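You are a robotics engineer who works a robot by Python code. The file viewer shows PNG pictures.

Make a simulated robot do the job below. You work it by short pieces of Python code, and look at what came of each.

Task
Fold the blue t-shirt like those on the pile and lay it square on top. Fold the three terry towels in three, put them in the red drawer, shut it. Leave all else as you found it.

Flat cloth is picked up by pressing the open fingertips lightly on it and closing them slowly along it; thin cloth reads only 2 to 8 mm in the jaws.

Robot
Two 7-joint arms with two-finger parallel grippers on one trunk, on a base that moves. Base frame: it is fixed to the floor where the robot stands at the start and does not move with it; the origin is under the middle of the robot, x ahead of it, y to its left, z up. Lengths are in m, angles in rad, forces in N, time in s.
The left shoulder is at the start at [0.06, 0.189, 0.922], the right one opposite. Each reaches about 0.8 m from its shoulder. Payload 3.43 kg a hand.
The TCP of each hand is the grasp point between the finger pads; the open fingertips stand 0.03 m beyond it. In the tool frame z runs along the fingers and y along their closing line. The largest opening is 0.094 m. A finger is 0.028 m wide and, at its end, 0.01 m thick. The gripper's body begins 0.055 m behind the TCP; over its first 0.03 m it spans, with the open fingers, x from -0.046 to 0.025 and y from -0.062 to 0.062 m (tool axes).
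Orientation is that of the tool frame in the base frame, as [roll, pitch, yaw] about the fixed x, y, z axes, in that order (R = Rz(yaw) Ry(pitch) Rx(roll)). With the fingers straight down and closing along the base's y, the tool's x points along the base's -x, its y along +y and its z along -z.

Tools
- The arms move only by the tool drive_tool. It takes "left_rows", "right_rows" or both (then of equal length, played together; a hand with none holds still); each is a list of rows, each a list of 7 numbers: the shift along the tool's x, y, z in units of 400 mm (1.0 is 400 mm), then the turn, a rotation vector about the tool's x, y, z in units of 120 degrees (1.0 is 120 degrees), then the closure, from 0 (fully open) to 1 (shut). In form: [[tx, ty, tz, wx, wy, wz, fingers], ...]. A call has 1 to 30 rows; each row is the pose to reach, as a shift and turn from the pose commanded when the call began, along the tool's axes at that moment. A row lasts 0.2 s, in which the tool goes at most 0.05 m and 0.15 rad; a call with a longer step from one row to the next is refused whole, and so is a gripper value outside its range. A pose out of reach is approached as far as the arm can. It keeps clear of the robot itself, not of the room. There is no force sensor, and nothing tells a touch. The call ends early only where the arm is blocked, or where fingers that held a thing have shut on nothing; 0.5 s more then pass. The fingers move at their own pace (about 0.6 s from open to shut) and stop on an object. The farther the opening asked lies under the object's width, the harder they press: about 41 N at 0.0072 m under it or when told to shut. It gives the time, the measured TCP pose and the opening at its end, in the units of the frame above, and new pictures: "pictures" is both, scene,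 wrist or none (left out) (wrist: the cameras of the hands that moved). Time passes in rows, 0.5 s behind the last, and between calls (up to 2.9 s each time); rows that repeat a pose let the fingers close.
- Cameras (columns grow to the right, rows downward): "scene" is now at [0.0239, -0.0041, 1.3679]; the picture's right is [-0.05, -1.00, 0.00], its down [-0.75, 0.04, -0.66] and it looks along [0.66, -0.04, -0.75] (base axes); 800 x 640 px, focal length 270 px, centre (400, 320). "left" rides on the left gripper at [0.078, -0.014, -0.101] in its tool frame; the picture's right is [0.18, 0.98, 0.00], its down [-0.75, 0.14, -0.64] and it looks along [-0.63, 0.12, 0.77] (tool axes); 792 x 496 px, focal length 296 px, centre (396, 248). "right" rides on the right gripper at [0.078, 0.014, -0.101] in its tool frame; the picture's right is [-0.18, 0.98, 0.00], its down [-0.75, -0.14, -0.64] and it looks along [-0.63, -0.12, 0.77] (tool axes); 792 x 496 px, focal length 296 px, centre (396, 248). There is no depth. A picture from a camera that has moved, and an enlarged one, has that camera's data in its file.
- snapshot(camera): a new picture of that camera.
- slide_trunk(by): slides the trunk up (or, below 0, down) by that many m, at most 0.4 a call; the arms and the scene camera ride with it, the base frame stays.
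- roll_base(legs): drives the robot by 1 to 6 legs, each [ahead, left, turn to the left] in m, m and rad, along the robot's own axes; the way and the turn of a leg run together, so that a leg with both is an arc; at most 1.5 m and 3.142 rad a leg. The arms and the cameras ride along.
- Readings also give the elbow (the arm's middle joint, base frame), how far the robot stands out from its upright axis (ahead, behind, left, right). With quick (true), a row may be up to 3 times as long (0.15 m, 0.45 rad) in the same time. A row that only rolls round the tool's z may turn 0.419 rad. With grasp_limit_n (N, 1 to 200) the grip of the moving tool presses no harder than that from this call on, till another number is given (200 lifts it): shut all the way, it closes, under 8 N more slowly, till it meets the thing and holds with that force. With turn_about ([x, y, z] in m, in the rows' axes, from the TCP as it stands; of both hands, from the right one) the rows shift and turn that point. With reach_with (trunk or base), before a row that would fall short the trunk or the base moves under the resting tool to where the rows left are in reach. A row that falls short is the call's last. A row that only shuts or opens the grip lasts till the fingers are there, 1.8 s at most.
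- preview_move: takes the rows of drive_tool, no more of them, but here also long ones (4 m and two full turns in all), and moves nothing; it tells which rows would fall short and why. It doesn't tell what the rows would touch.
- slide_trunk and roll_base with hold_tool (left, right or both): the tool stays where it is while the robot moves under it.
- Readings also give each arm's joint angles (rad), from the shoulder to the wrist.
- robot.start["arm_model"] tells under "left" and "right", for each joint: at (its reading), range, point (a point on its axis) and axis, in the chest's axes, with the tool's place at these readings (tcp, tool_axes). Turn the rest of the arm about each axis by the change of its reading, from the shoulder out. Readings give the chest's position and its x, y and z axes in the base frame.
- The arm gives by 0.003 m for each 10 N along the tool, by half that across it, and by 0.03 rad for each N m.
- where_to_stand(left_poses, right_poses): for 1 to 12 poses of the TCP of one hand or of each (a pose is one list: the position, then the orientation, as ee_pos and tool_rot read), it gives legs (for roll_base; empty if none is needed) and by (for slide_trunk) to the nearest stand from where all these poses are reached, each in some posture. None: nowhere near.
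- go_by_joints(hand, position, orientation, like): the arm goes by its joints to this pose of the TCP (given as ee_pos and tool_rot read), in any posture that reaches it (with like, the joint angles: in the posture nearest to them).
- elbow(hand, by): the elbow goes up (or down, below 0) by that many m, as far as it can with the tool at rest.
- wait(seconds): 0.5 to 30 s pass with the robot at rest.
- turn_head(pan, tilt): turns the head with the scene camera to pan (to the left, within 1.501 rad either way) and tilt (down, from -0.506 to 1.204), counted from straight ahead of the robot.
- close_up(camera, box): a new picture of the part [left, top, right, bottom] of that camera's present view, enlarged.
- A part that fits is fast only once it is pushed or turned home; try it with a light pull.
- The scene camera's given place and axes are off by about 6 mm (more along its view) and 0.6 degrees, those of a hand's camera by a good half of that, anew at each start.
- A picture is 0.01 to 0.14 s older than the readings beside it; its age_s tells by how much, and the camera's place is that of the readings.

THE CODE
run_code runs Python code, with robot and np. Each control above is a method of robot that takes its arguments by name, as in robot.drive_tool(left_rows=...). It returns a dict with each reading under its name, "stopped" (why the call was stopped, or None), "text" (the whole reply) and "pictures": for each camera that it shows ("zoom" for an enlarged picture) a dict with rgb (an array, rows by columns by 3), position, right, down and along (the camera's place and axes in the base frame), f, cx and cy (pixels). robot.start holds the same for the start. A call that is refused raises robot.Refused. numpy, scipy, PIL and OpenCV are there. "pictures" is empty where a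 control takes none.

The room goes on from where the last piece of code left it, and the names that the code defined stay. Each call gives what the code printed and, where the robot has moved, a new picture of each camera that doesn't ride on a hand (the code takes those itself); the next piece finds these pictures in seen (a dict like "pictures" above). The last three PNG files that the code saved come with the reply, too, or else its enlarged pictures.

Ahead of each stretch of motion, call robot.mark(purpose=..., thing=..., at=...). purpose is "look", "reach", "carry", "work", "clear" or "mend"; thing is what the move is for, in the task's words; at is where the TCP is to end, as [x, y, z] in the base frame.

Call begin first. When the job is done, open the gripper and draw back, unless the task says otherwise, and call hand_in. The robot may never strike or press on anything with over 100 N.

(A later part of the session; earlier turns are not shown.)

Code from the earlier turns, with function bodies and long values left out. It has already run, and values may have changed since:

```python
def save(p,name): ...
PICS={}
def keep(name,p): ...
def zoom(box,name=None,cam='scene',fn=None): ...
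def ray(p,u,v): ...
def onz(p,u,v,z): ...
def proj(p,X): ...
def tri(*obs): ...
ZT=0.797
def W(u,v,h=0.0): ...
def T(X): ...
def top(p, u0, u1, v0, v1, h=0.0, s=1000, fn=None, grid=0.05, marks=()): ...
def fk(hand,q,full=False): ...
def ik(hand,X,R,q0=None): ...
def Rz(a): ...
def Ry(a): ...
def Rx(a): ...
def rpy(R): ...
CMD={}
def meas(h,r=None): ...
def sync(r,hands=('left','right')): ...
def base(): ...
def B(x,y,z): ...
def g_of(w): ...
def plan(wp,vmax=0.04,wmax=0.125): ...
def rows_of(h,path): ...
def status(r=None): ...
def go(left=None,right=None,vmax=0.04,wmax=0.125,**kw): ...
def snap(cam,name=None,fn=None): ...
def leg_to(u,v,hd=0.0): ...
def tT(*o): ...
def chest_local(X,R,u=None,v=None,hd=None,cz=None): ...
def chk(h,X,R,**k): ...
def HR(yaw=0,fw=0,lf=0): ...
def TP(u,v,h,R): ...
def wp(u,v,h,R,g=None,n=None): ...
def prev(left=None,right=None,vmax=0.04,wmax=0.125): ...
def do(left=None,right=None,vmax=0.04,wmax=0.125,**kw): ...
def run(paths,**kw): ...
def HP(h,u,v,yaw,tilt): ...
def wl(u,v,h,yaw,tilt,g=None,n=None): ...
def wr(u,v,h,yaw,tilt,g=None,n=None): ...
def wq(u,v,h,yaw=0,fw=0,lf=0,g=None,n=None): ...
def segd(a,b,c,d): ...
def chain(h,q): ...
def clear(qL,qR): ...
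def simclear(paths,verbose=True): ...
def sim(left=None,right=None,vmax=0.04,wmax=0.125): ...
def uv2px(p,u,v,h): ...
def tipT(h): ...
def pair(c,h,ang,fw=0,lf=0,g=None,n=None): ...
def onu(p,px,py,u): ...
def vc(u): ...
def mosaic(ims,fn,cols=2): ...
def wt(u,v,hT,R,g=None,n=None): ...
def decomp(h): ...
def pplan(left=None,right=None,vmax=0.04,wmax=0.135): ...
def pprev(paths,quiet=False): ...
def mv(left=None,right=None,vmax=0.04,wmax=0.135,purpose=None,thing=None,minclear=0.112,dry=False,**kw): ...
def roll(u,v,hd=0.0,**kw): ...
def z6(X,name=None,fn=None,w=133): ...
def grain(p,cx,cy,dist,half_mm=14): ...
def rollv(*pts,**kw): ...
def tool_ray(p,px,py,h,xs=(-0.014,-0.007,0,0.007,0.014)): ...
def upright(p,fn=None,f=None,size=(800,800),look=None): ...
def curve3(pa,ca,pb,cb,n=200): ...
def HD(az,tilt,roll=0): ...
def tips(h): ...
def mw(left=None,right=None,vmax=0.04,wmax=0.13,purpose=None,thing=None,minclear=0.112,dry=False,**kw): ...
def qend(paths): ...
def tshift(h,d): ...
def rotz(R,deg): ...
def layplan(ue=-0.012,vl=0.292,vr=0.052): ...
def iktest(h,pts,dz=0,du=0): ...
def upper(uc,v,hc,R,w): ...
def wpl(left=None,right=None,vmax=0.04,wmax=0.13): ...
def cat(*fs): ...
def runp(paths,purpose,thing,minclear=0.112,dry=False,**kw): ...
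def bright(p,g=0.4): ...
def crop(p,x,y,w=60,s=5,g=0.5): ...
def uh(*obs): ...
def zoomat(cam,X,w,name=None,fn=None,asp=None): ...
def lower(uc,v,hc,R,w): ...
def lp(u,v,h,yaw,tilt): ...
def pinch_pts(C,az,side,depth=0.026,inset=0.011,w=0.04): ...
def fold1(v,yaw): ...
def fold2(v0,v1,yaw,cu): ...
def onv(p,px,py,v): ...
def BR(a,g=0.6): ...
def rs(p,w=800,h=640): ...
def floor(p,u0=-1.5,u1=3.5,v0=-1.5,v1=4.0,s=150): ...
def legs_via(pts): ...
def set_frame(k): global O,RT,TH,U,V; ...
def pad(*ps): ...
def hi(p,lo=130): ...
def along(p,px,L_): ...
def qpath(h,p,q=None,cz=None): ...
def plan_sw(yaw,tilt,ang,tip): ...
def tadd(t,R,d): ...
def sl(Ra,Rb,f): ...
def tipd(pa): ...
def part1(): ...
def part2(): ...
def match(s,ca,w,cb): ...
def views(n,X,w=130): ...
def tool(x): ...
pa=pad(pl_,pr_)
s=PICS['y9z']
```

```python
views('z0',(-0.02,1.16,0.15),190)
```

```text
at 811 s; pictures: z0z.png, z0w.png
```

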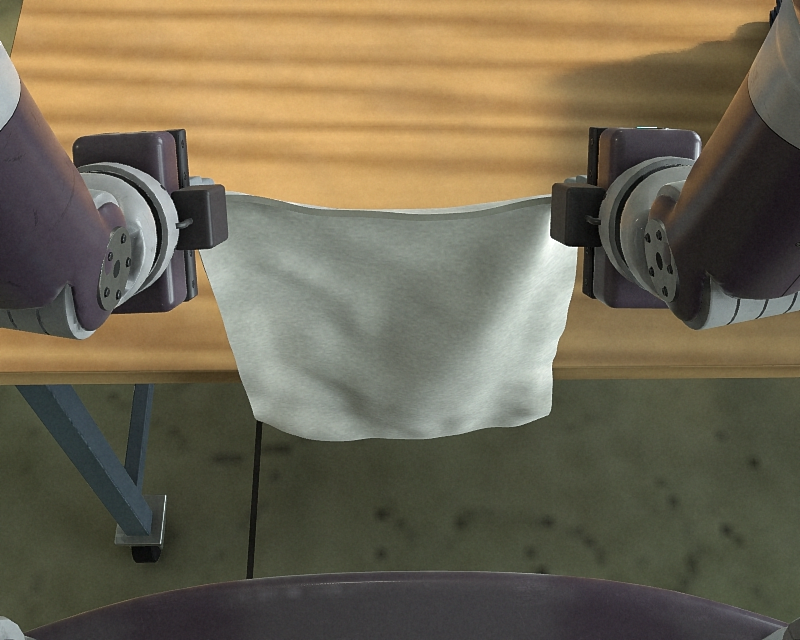

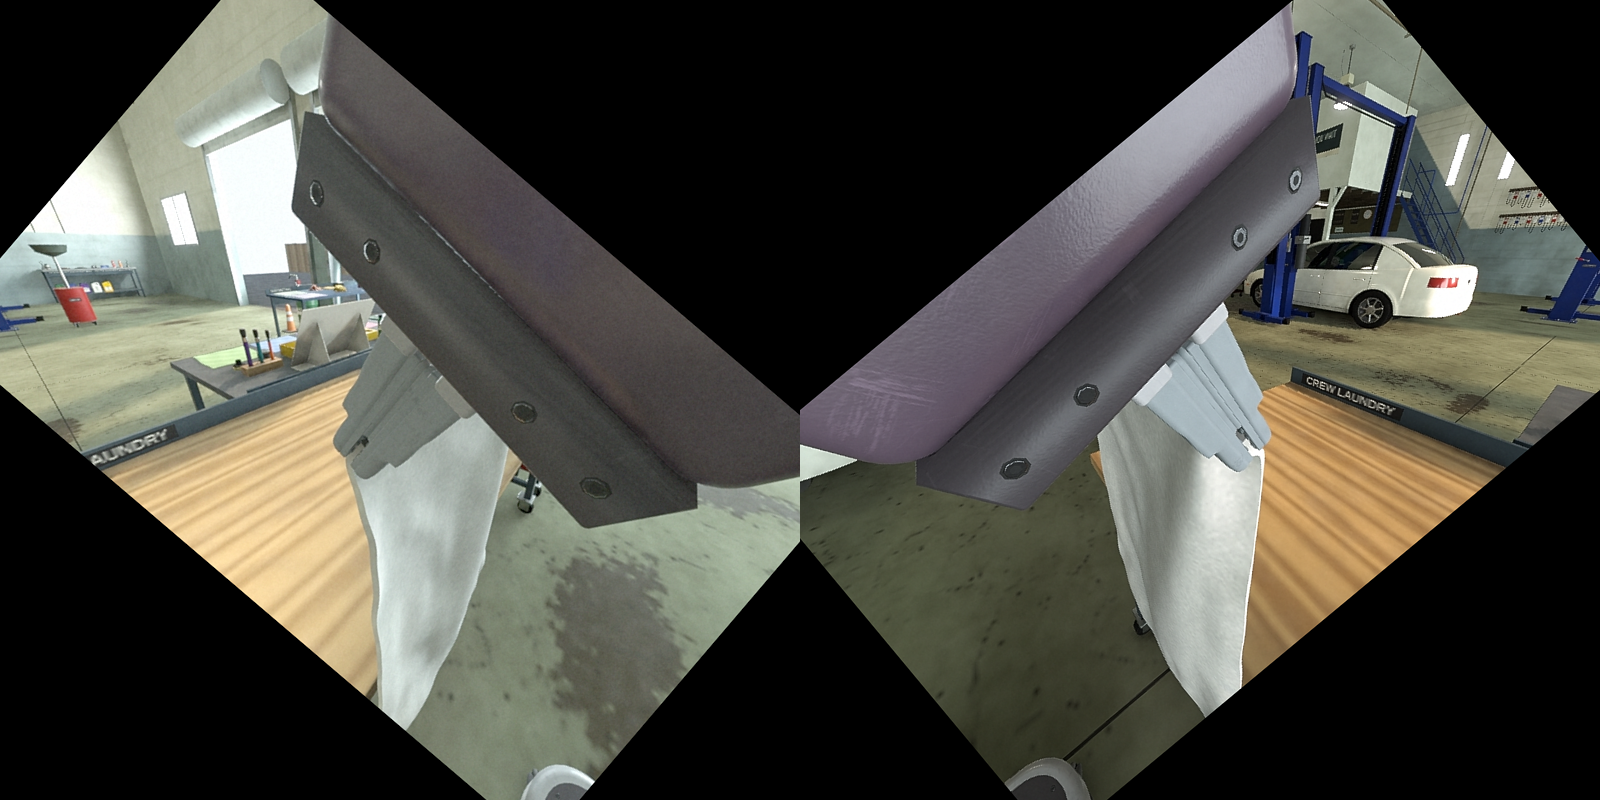

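```python
robot.mark(purpose='work',thing='white terry towel',at=[float(x) for x in W(0.135,1.29,0.4)])
roll(-0.25,1.158,0.0)
```

```text
left T [0.1333 1.2955 0.3978] err [0. 0. 0.] rot err 0.000 w 0.0027 q [-0.155, 0.066, 0.623, 2.351, -0.024, -0.567, -1.381]
right T [0.1358 1.0422 0.3978] err [0. 0. 0.] rot err 0.000 w 0.0027 q [-0.222, 0.054, 0.642, 2.32, 0.014, -0.534, -1.372]
t 813.2 base T [-0.253   1.1574] hd 0.007 chest z 1.3631 stop None
at 814 s; pictures: scene
```

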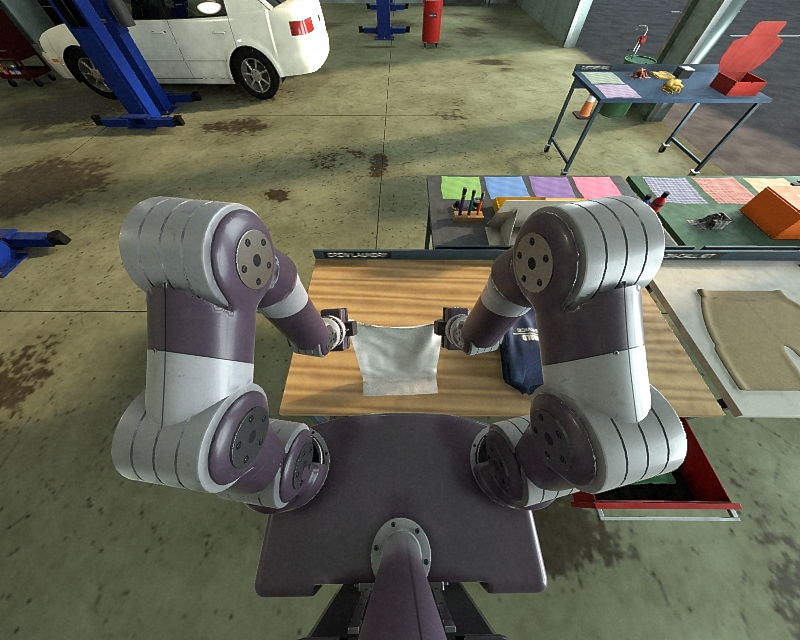

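```python
views('z1',(0.12,1.16,0.1),190)
```

```text
at 816 s; pictures: z1z.png, z1w.png
```

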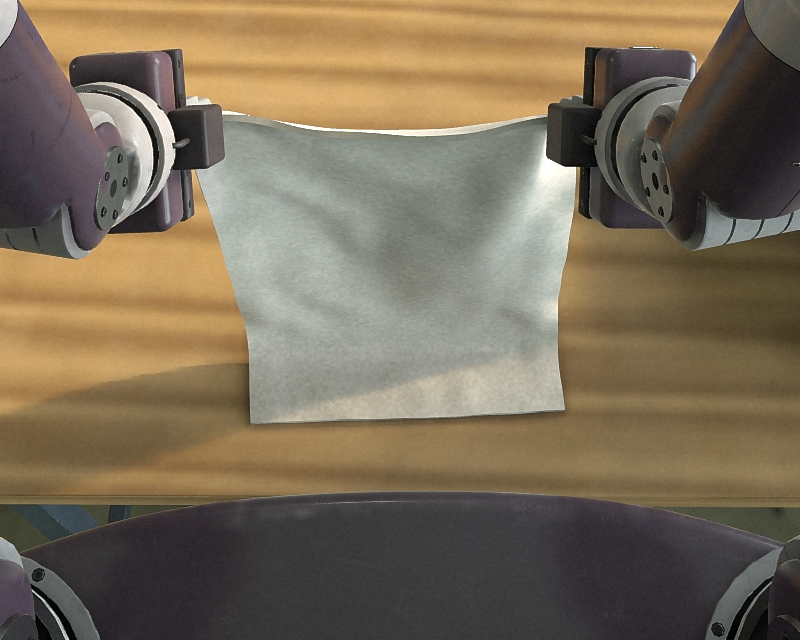

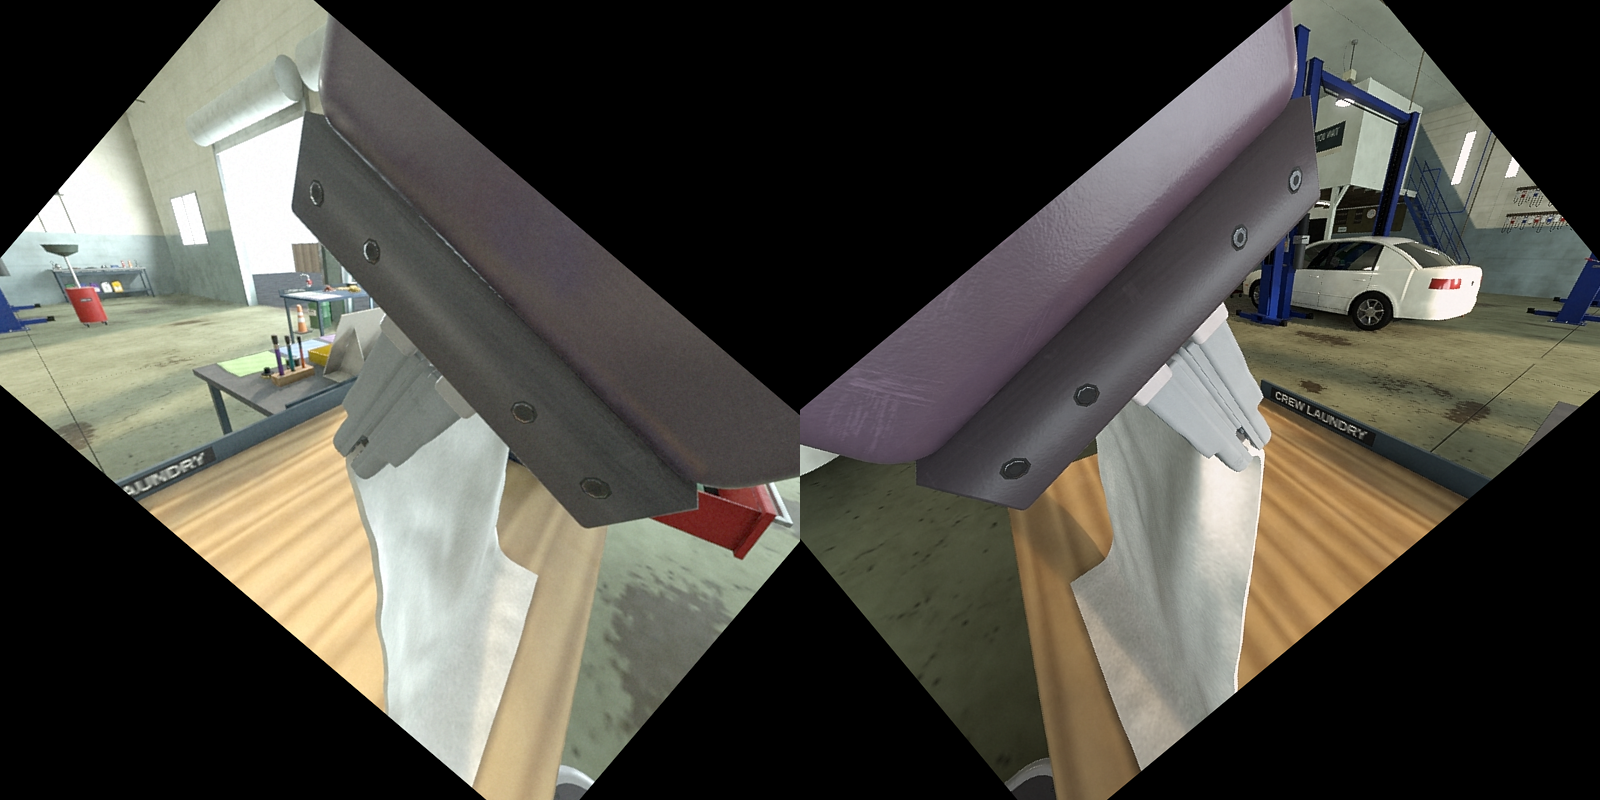

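```python
s=PICS['z1z']; cl=T(onz(s,251,423,ZT+0.007)); cr=T(onz(s,565,410,ZT+0.007)); print(cl,cr,np.linalg.norm(cl-cr), 'edge',T(onz(s,100,496,ZT)),T(onz(s,700,497,ZT)))
print(tips('left'),tips('right'))
print(tT((s,251,423),(PICS['z1ru'],271,583)),tT((s,565,410),(PICS['z1lu'],538,576)))
print('bend',tT((s,248,335),(PICS['z1ru'],312,548)),tT((s,559,325),(PICS['z1lu'],497,540)))
```

```text
[0.0612 1.2943 0.007 ] [0.0744 1.0174 0.007 ] 0.27719512329878954 edge [-0.0003  1.4195 -0.    ] [ 0.0021  0.9063 -0.    ]
[0.1516 1.2924 0.3742] [0.1537 1.0461 0.3741]
(array([ 0.0668,  1.2969, -0.0065]), [0.0017, 0.0017]) (array([0.0711, 1.019 , 0.0021]), [0.0051, 0.0051])
bend (array([0.1393, 1.3023, 0.0148]), [0.0, 0.0]) (array([0.1404, 1.0221, 0.0315]), [0.0036, 0.0036])
at 816 s; pictures: none, as the robot has not moved
```

```python
az=np.radians(2.5); E0=np.array([0.072,1.156]); ax=np.array([np.cos(az),np.sin(az)]); lat=np.array([-ax[1],ax[0]])
def tw(s,side,half=0.1255): return E0+s*ax+side*half*lat
def fold1w(side,yaw):
    pts=[(0.135,0.30,39),(0.215,0.217,42),(0.296,0.135,46)]
    for a,r,t in ((115,0.129,45),(135,0.128,43),(155,0.127,41),(172,0.126,39)):
        pts.append((0.305+r*np.cos(np.radians(a)),0.008+r*np.sin(np.radians(a)),t))
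    return [(*tw(s,side),h,yaw+2.5,t,None) for s,h,t in pts]
L=fold1w(1,-90); Rr=fold1w(-1,90); print(np.round([w[:5] for w in L],3)); print(np.round([w[:5] for w in Rr],3))
for cz in (1.363,1.30,1.24):
    pa=pplan(left=L,right=Rr,vmax=0.025); print(cz,qpath('left',pa['left'],cz=cz),qpath('right',pa['right'],cz=cz))
    print(' start',[qpath(h,[(CMD[h][0],CMD[h][1],1)]*2,cz=cz) for h in ('left','right')])
print(pprev(pa))
```

```text
[[  0.201   1.287   0.3   -87.5    39.   ]
 [  0.281   1.291   0.217 -87.5    42.   ]
 [  0.362   1.294   0.135 -87.5    46.   ]
 [  0.317   1.292   0.125 -87.5    45.   ]
 [  0.281   1.291   0.099 -87.5    43.   ]
 [  0.256   1.29    0.062 -87.5    41.   ]
 [  0.247   1.289   0.026 -87.5    39.   ]]
[[ 0.212  1.037  0.3   92.5   39.   ]
 [ 0.292  1.04   0.217 92.5   42.   ]
 [ 0.373  1.044  0.135 92.5   46.   ]
 [ 0.328  1.042  0.125 92.5   45.   ]
 [ 0.292  1.04   0.099 92.5   43.   ]
 [ 0.267  1.039  0.062 92.5   41.   ]
 [ 0.258  1.038  0.026 92.5   39.   ]]
1.363 (np.float64(0.0), array([-0.14,  1.44,  0.6 ,  1.18, -0.  , -0.75, -1.4 ]), 0.11) (np.float64(0.0), array([-0.15,  1.44,  0.6 ,  1.14, -0.  , -0.72, -1.46]), 0.11)
 start [(np.float64(0.0), array([-0.15,  0.08,  0.62,  2.33, -0.03, -0.55, -1.38]), 0.0), (np.float64(0.0), array([-0.21,  0.07,  0.64,  2.3 ,  0.01, -0.52, -1.37]), 0.0)]
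1.3 (np.float64(0.0), array([-0.14,  1.2 ,  0.64,  1.41, -0.  , -0.79, -1.4 ]), 0.1) (np.float64(0.0), array([-0.15,  1.21,  0.64,  1.37, -0.  , -0.75, -1.46]), 0.11)
 start [(np.float64(0.0), array([-0.15, -0.08,  0.45,  2.41, -0.06, -0.29, -1.35]), 0.0), (np.float64(0.0), array([-0.21, -0.1 ,  0.48,  2.37,  0.01, -0.26, -1.38]), 0.0)]
1.24 (np.float64(0.0), array([-0.14,  0.99,  0.65,  1.6 , -0.  , -0.78, -1.4 ]), 0.1) (np.float64(0.0), array([-0.15,  0.98,  0.67,  1.55, -0.  , -0.73, -1.46]), 0.1)
 start [(np.float64(0.0), array([-0.15, -0.09,  0.11,  2.51, -0.31, -0.05, -1.09]), 0.0), (np.float64(0.0), array([-0.21, -0.14,  0.21,  2.44,  0.15, -0.02, -1.52]), 0.0)]
True
at 816 s; pictures: scene
```

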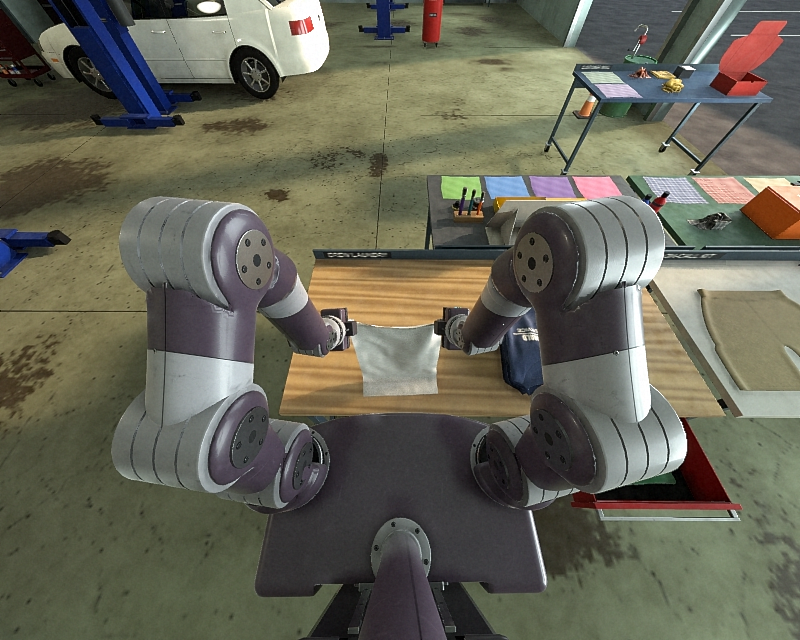

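```python
E0=np.array([0.072,1.160]); L=fold1w(1,-90); Rr=fold1w(-1,90)
mv(left=L[:3],right=Rr[:3],vmax=0.025,purpose='work',thing='white terry towel')
z=zoomat('scene',W(0.22,1.165,0),230,'z2z','z2z.png')
top(z,0.0,0.48,0.95,1.40,0.006,1600,'z2t.png');
```

```text
rows 14 clearance 0.255
left T [0.34   1.2993 0.1596] err [-0.9 -0.6 -0.7] rot err 0.007 w 0.0027 q [-0.094, 1.192, 0.559, 1.197, -0.003, -0.609, -1.431]
right T [0.3518 1.045  0.1599] err [ 0.   0.4 -0.4] rot err 0.007 w 0.0027 q [-0.133, 1.21, 0.548, 1.14, -0.005, -0.557, -1.47]
t 819.3 base T [-0.253   1.1573] hd 0.007 chest z 1.3632 stop None
at 820 s; pictures: scene, z2z.png, z2t.png
```

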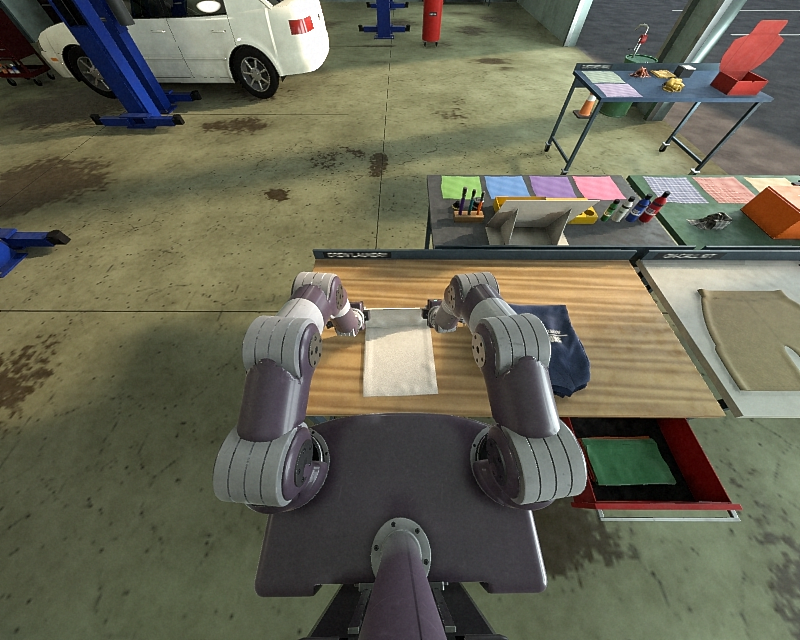

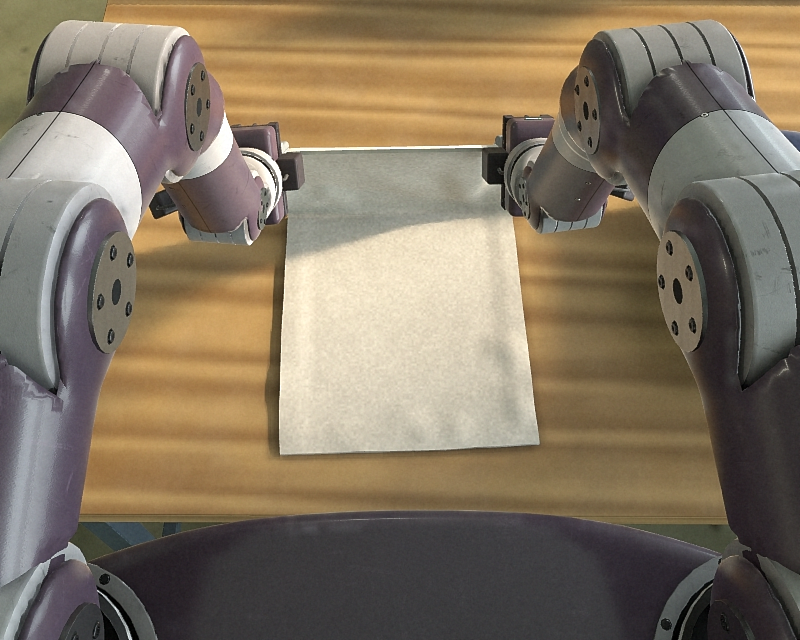

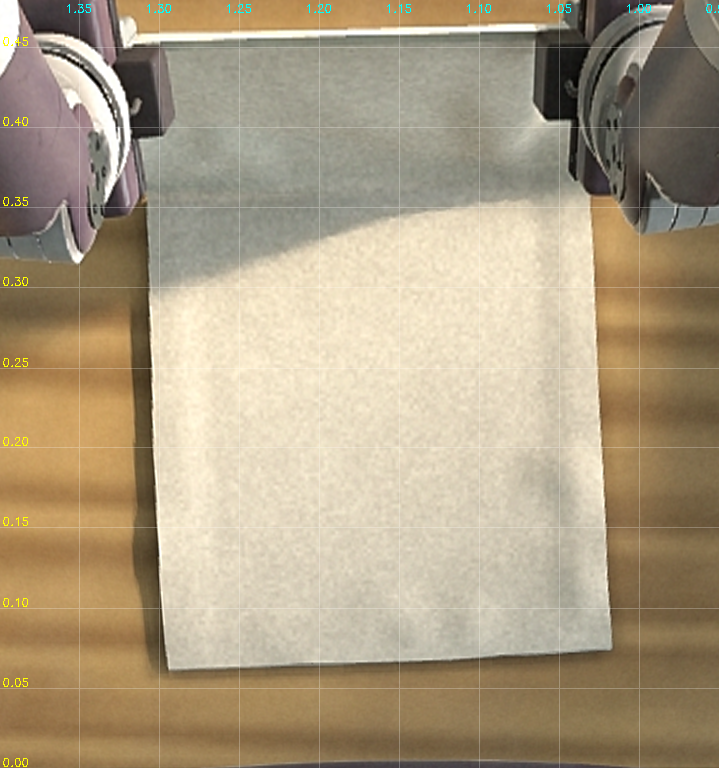

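```python
mv(left=L[3:],right=Rr[3:],vmax=0.022,purpose='work',thing='white terry towel')
z=zoomat('scene',W(0.22,1.165,0),200,'z3z')
top(z,0.0,0.48,0.95,1.40,0.012,1600,'z3t.png');
pl=snap('left','z3l'); pr=snap('right','z3r')
mosaic([upright(pl)['rgb'],upright(pr)['rgb']],'z3w.png')
```

```text
rows 11 clearance 0.256
left T [0.2278 1.295  0.0533] err [-0.2 -0.5 -0.1] rot err 0.006 w 0.0027 q [-0.129, 1.405, 0.668, 1.15, -0.002, -0.763, -1.408]
right T [0.2379 1.039  0.0539] err [-1.1 -0.2  0.5] rot err 0.005 w 0.0027 q [-0.155, 1.407, 0.667, 1.112, -0.005, -0.731, -1.447]
t 822.2 base T [-0.253   1.1573] hd 0.007 chest z 1.3632 stop None
at 822 s; pictures: scene, z3t.png, z3w.png
```

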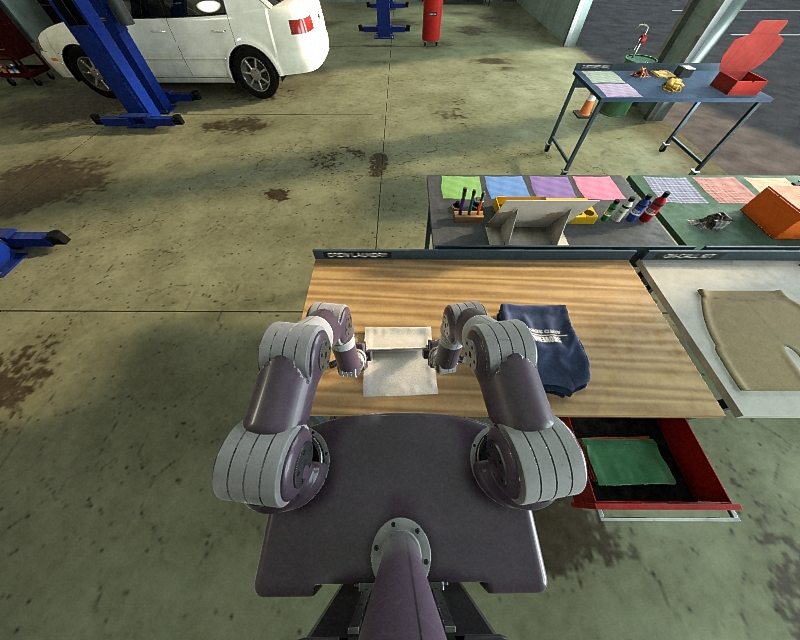

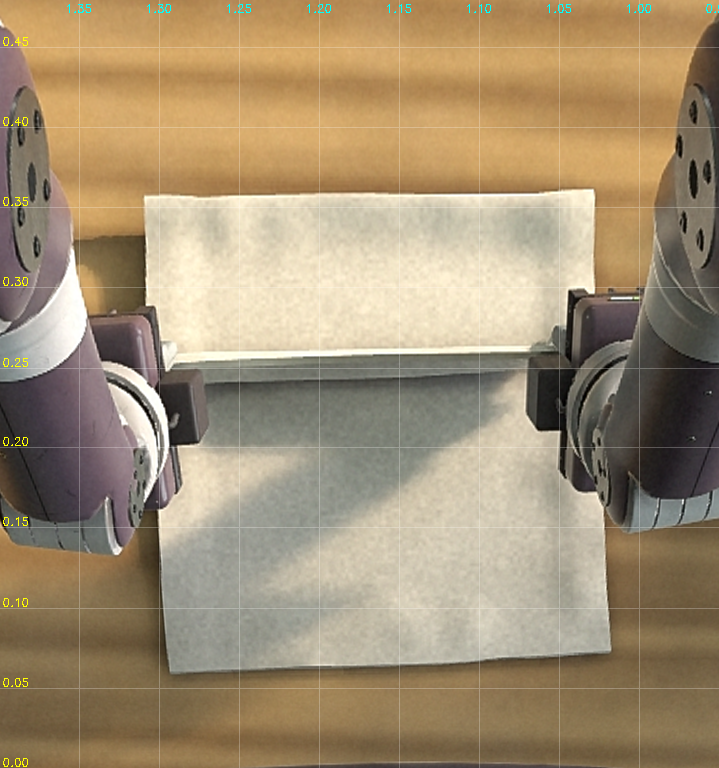

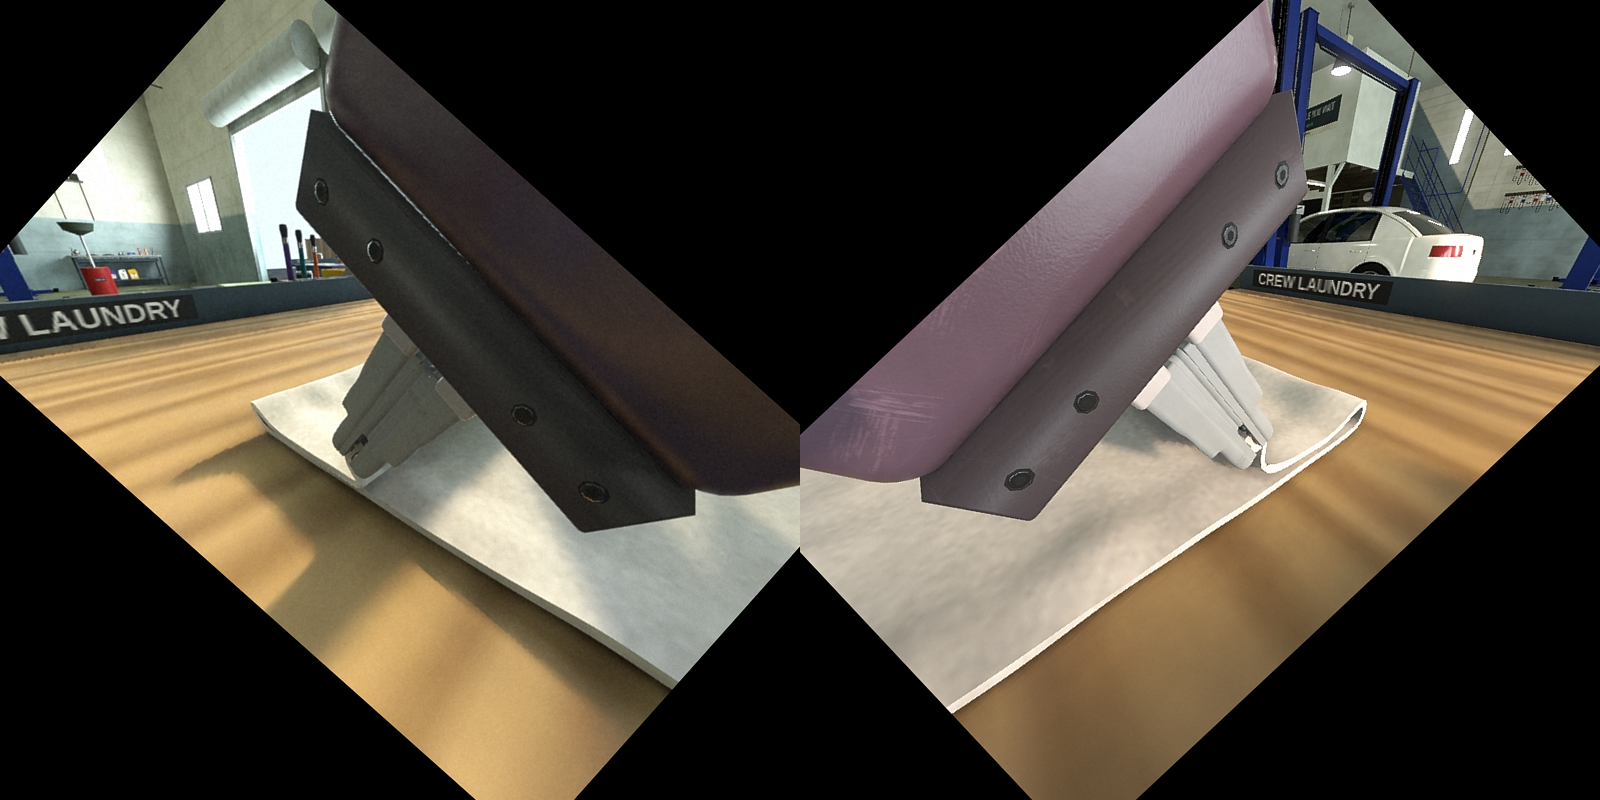

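```python
CL=np.array([0.063,1.294]); CR=np.array([0.077,1.016])
sL,eL=pinch_pts(CL,2.5,-1); sR,eR=pinch_pts(CR,2.5,1)
l=L[-1]; r_=Rr[-1]
p1=lambda: pplan(left=[(l[0]-0.004,l[1],0.027,l[3],39,0.028,3),(l[0]-0.035,l[1],0.045,l[3],35,0.032,3)],right=[(r_[0]-0.004,r_[1],0.027,r_[3],39,0.028,3),(r_[0]-0.035,r_[1],0.045,r_[3],35,0.032,3)])
runp(p1(),'clear','white terry towel')
mv(left=[(sL[0],sL[1],0.03,-87.5,4,0.04)],right=[(sR[0],sR[1],0.03,92.5,4,0.04)],purpose='reach',thing='white terry towel')
z=zoomat('scene',W(0.22,1.165,0),200,'z4z')
top(z,0.0,0.48,0.95,1.40,0.012,1600,'z4t.png');
pl=snap('left','z4l'); pr=snap('right','z4r')
mosaic([pl['rgb'],pr['rgb']],'z4w.png')
```

```text
rows 6 clearance 0.256
left T [0.1928 1.2954 0.0746] err [-1.8  0.3  0.5] rot err 0.002 w 0.0323 q [-0.14, 1.264, 0.744, 1.306, 0.002, -0.785, -1.393]
right T [0.2043 1.0396 0.0747] err [-1.2  0.4  0.6] rot err 0.004 w 0.0323 q [-0.176, 1.264, 0.74, 1.265, 0.01, -0.74, -1.442]
t 825.2 base T [-0.253   1.1573] hd 0.007 chest z 1.3631 stop None
rows 5 clearance 0.246
left T [0.066  1.2844 0.0651] err [-1.2  0.9  0.7] rot err 0.004 w 0.0384 q [-0.248, 1.18, 0.735, 1.484, 0.014, -0.326, -1.297]
right T [0.0786 1.0263 0.0652] err [-2.  -0.1  0.8] rot err 0.002 w 0.0395 q [-0.206, 1.175, 0.737, 1.452, -0.003, -0.291, -1.4]
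t 827.2 base T [-0.253   1.1573] hd 0.007 chest z 1.3635 stop None
at 827 s; pictures: scene, z4t.png, z4w.png
```

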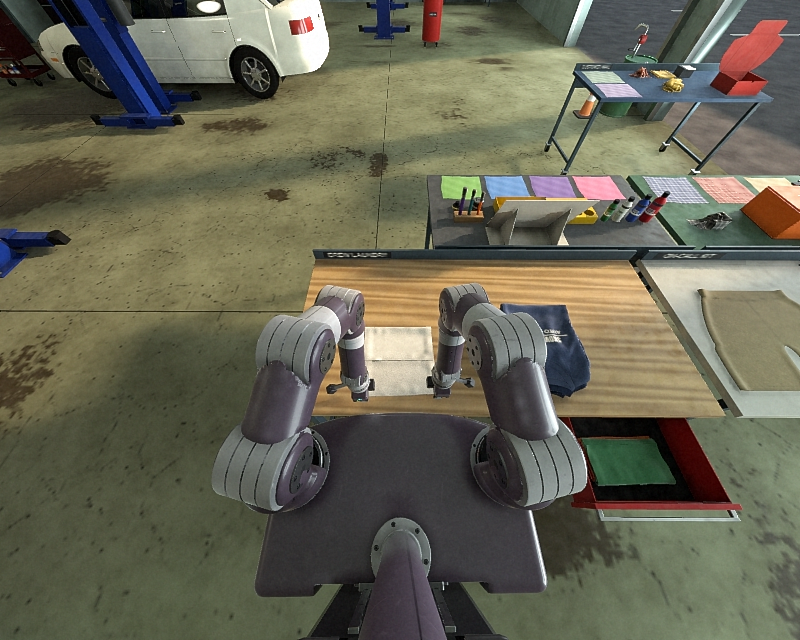

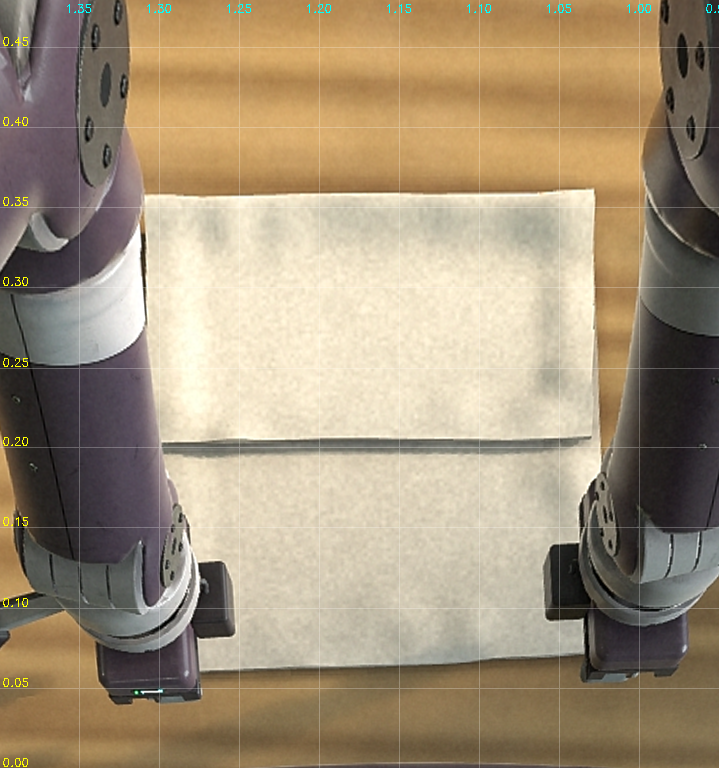

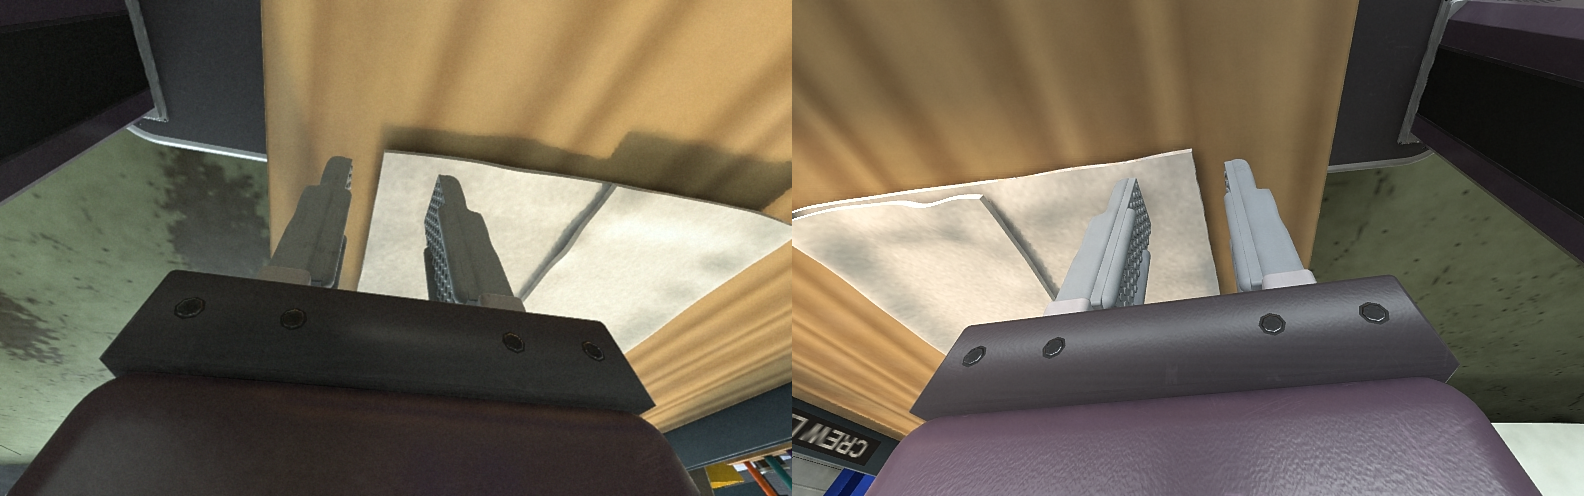

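```python
a=T(onz(PICS['z4l'],385,151,ZT+0.008)); b=T(onz(PICS['z4r'],400,149,ZT+0.008)); print(a,b)
CL=a[:2]+np.array([0.001,0.0]); CR=b[:2]+np.array([0.0,0.0025])
sL,eL=pinch_pts(CL,2.5,-1); sR,eR=pinch_pts(CR,2.5,1); print(sL,sR)
mv(left=[(sL[0],sL[1],0.012,-87.5,4,0.04,1),(sL[0],sL[1],0.0015,-87.5,4,0.04,2),(eL[0],eL[1],0.001,-87.5,4,0,7),(None,None,None,None,None,0,1)],
   right=[(sR[0],sR[1],0.012,92.5,4,0.04,1),(sR[0],sR[1],0.001,92.5,4,0.04,2),(eR[0],eR[1],0.0005,92.5,4,0,7),(None,None,None,None,None,0,1)],purpose='reach',thing='white terry towel')
pl=zoom([246,60,546,248],'z5l','left'); pr=zoom([246,60,546,248],'z5r','right')
mosaic([pl['rgb'],pr['rgb']],'z5w.png')
```

```text
[0.0602 1.2975 0.008 ] [0.0781 1.0095 0.008 ]
[0.0677 1.2868] [0.0836 1.0233]
rows 11 clearance 0.254
left T [0.0796 1.2876 0.0362] err [-2.   0.1  0.8] rot err 0.003 w 0.0 q [-0.222, 1.299, 0.691, 1.36, 0.005, -0.278, -1.314]
right T [0.0952 1.0236 0.0365] err [-2.3  0.6  1.6] rot err 0.004 w 0.0068 q [-0.182, 1.295, 0.688, 1.321, -0.017, -0.234, -1.408]
t 835.3 base T [-0.253   1.1573] hd 0.007 chest z 1.3635 stop None
at 835 s; pictures: scene, z5w.png
```

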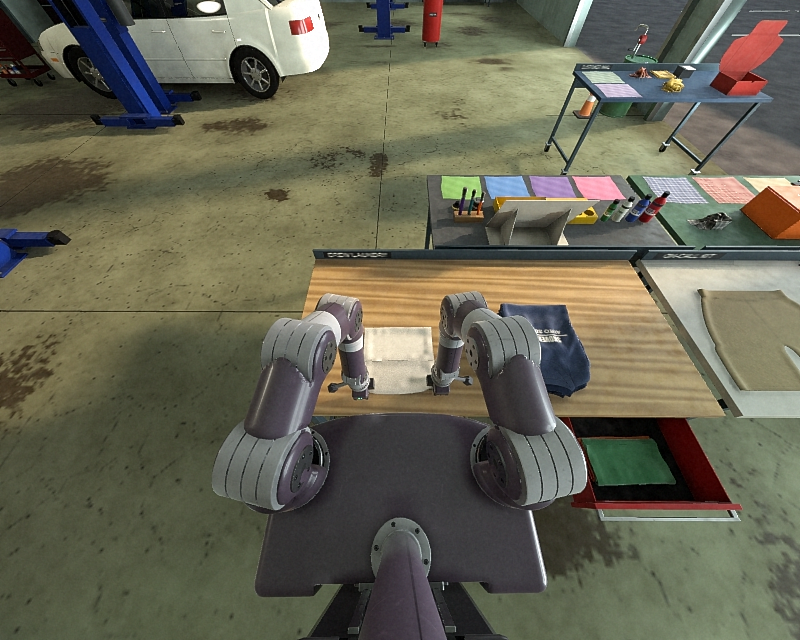

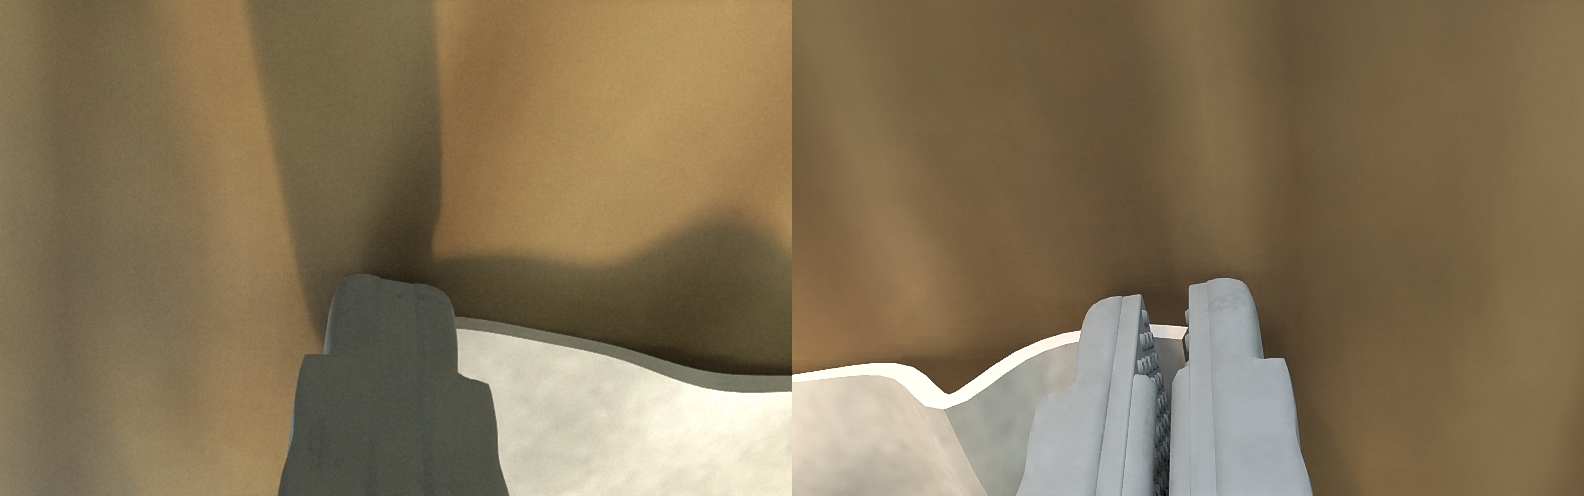

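```python
mv(left=[(0.080,1.2875,0.014,-87.5,4,0.012,2),(0.073,1.287,0.022,-87.5,4,0.04,2)],purpose='mend',thing='white terry towel')
pl=zoom([246,60,546,248],'z6l','left'); pr=zoom([246,60,546,248],'z6r','right')
mosaic([pl['rgb'],pr['rgb']],'z6w.png')
z=zoomat('scene',W(0.15,1.165,0),130,'z6z','z6z.png')
```

```text
rows 4 clearance 0.256
left T [0.0696 1.2877 0.0574] err [-1.2  0.6  1. ] rot err 0.003 w 0.0399 q [-0.23, 1.21, 0.73, 1.449, 0.005, -0.316, -1.306]
right T [0.0953 1.0236 0.0365] err [-2.2  0.6  1.6] rot err 0.004 w 0.0068 q [-0.182, 1.295, 0.688, 1.323, -0.017, -0.234, -1.408]
t 836.5 base T [-0.253   1.1573] hd 0.007 chest z 1.3635 stop None
at 837 s; pictures: scene, z6w.png, z6z.png
```

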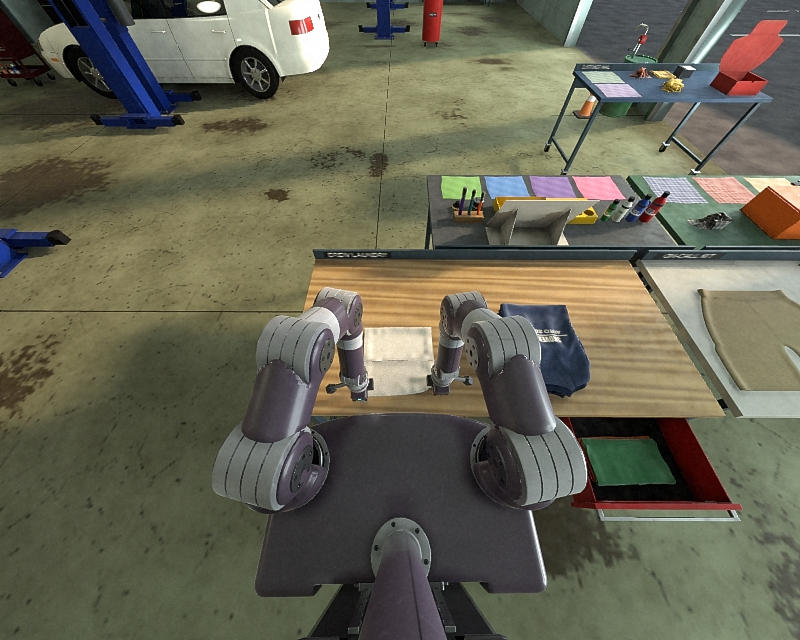

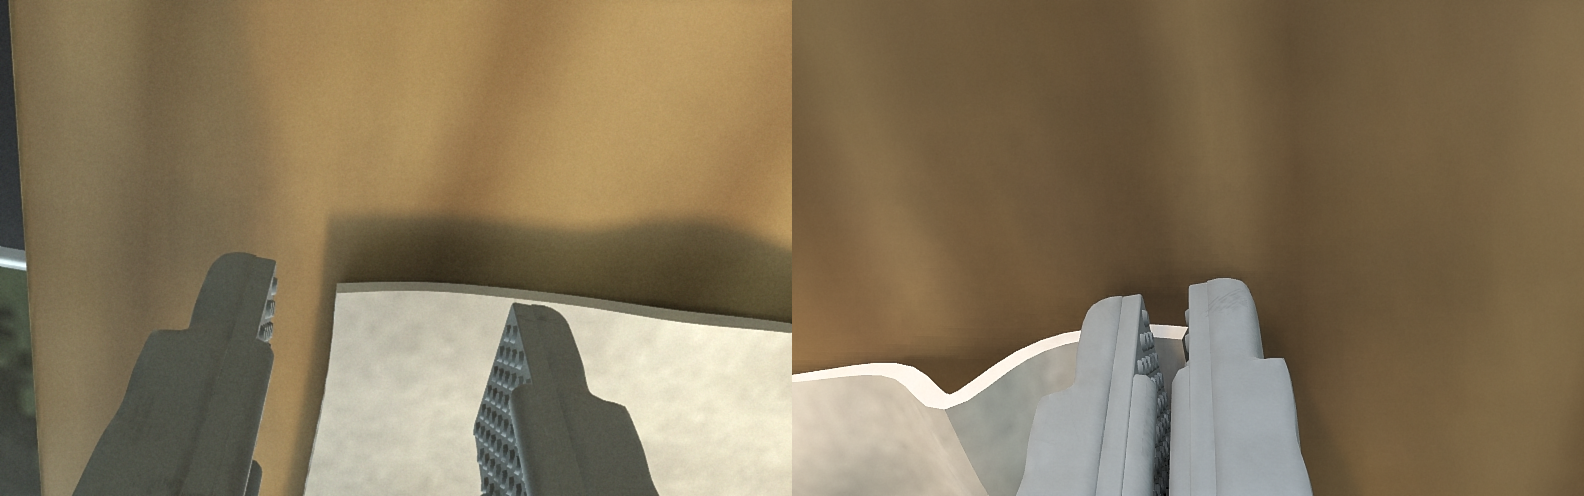

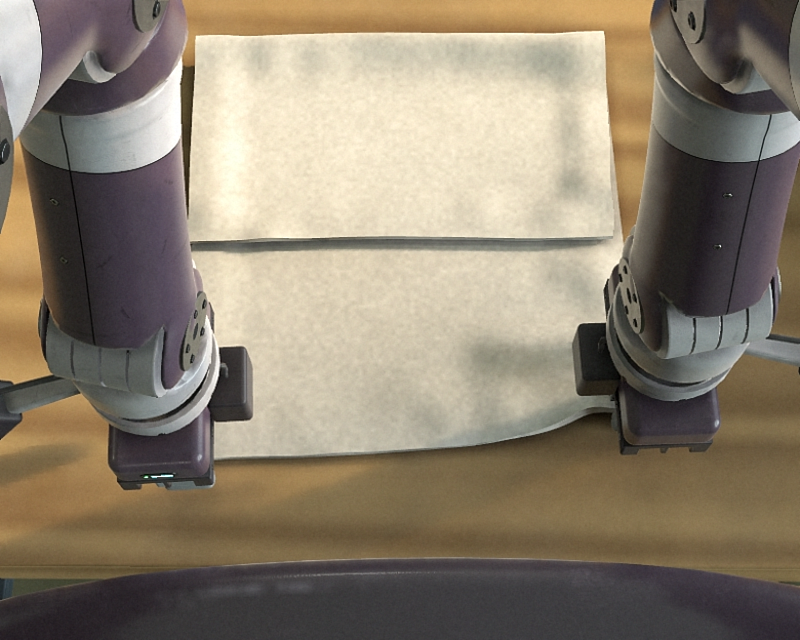

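```python
a=T(onz(PICS['z6l'],337,284,ZT+0.008)); print(a)
CL=a[:2]+np.array([0.002,0.0]); sL,eL=pinch_pts(CL,2.5,-1); print(sL)
mv(left=[(sL[0],sL[1],0.008,-87.5,4,0.04,1),(sL[0],sL[1],-0.002,-87.5,4,0.04,2),(eL[0],eL[1],-0.0025,-87.5,4,0,7),(None,None,None,None,None,0,1)],purpose='mend',thing='white terry towel')
pl=zoom([246,60,546,248],'z7l','left'); pr=zoom([246,60,546,248],'z7r','right')
mosaic([pl['rgb'],pr['rgb']],'z7w.png')
```

```text
[0.0589 1.2937 0.008 ]
[0.0674 1.283 ]
rows 11 clearance 0.251
left T [0.0795 1.2831 0.0355] err [-2.1 -0.6  3.6] rot err 0.003 w 0.0046 q [-0.234, 1.3, 0.695, 1.351, -0.009, -0.276, -1.293]
right T [0.0951 1.0234 0.0365] err [-2.4  0.4  1.6] rot err 0.006 w 0.0068 q [-0.182, 1.297, 0.686, 1.321, -0.019, -0.234, -1.408]
t 844.0 base T [-0.253   1.1573] hd 0.007 chest z 1.3633 stop None
at 844 s; pictures: scene, z7w.png
```

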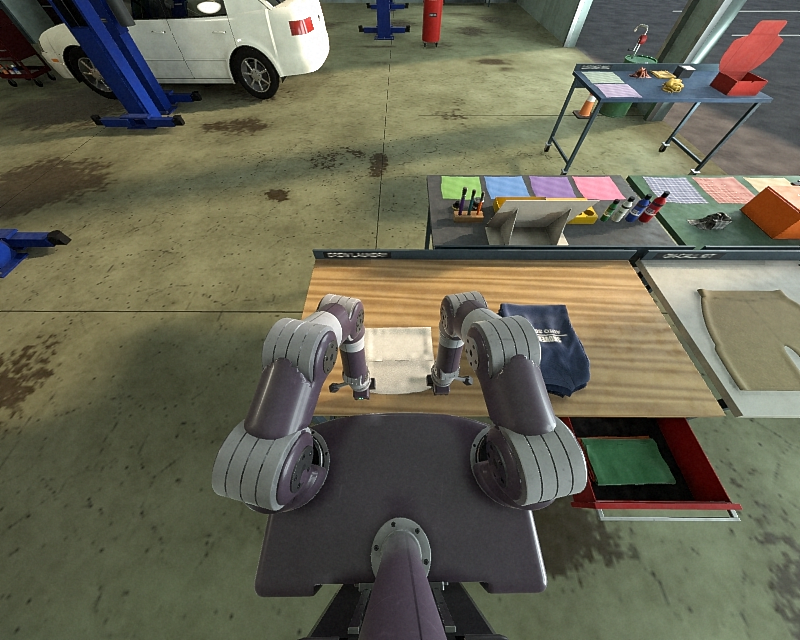

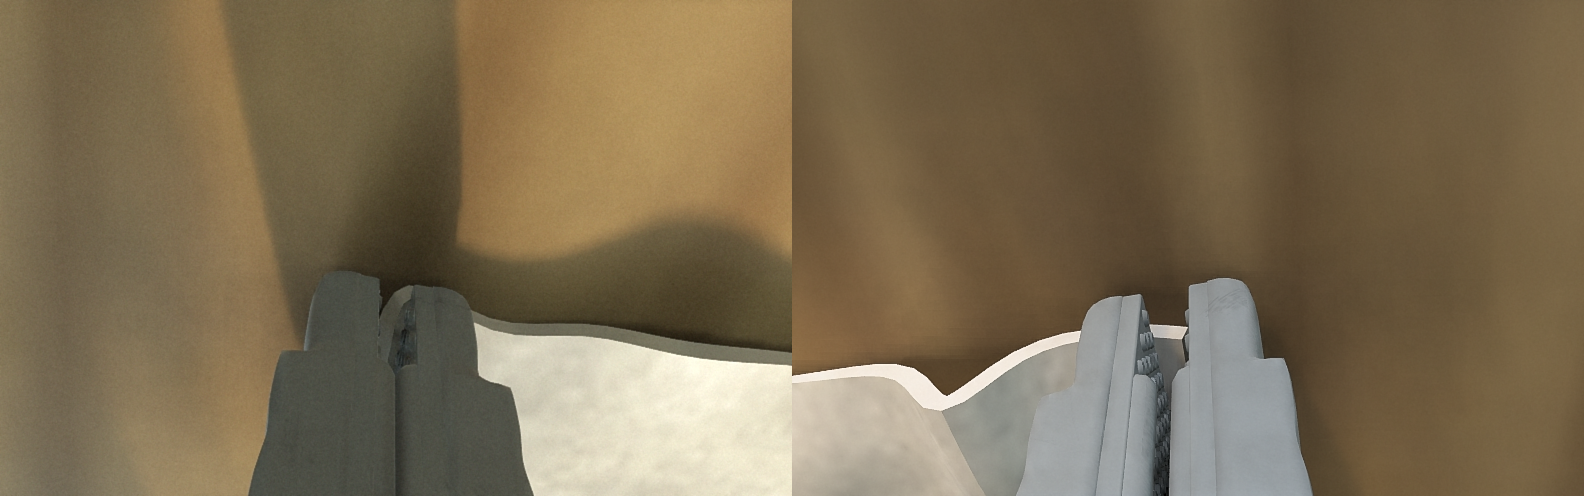

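```python
mv(left=[(0.080,1.284,0.014,-87.5,4,0,2),(0.080,1.285,0.04,-87.5,6,0,2)],right=[(0.090,1.0235,0.014,92.5,4,0,2),(0.084,1.024,0.04,92.5,6,0,2)],purpose='work',thing='white terry towel')
pl=zoom([196,60,596,310],'z8l','left'); pr=zoom([196,60,596,310],'z8r','right')
mosaic([pl['rgb'],pr['rgb']],'z8w.png')
z=zoomat('scene',W(0.17,1.165,0),140,'z8z','z8z.png')
```

```text
rows 4 clearance 0.253
left T [0.0754 1.286  0.0754] err [-1.4  0.7  1.1] rot err 0.006 w 0.0023 q [-0.232, 1.136, 0.752, 1.499, 0.012, -0.349, -1.312]
right T [0.0787 1.0238 0.0756] err [-2.1  1.   1.3] rot err 0.006 w 0.0027 q [-0.199, 1.127, 0.766, 1.489, 0.009, -0.342, -1.417]
t 845.4 base T [-0.253   1.1573] hd 0.007 chest z 1.3633 stop None
at 846 s; pictures: scene, z8w.png, z8z.png
```

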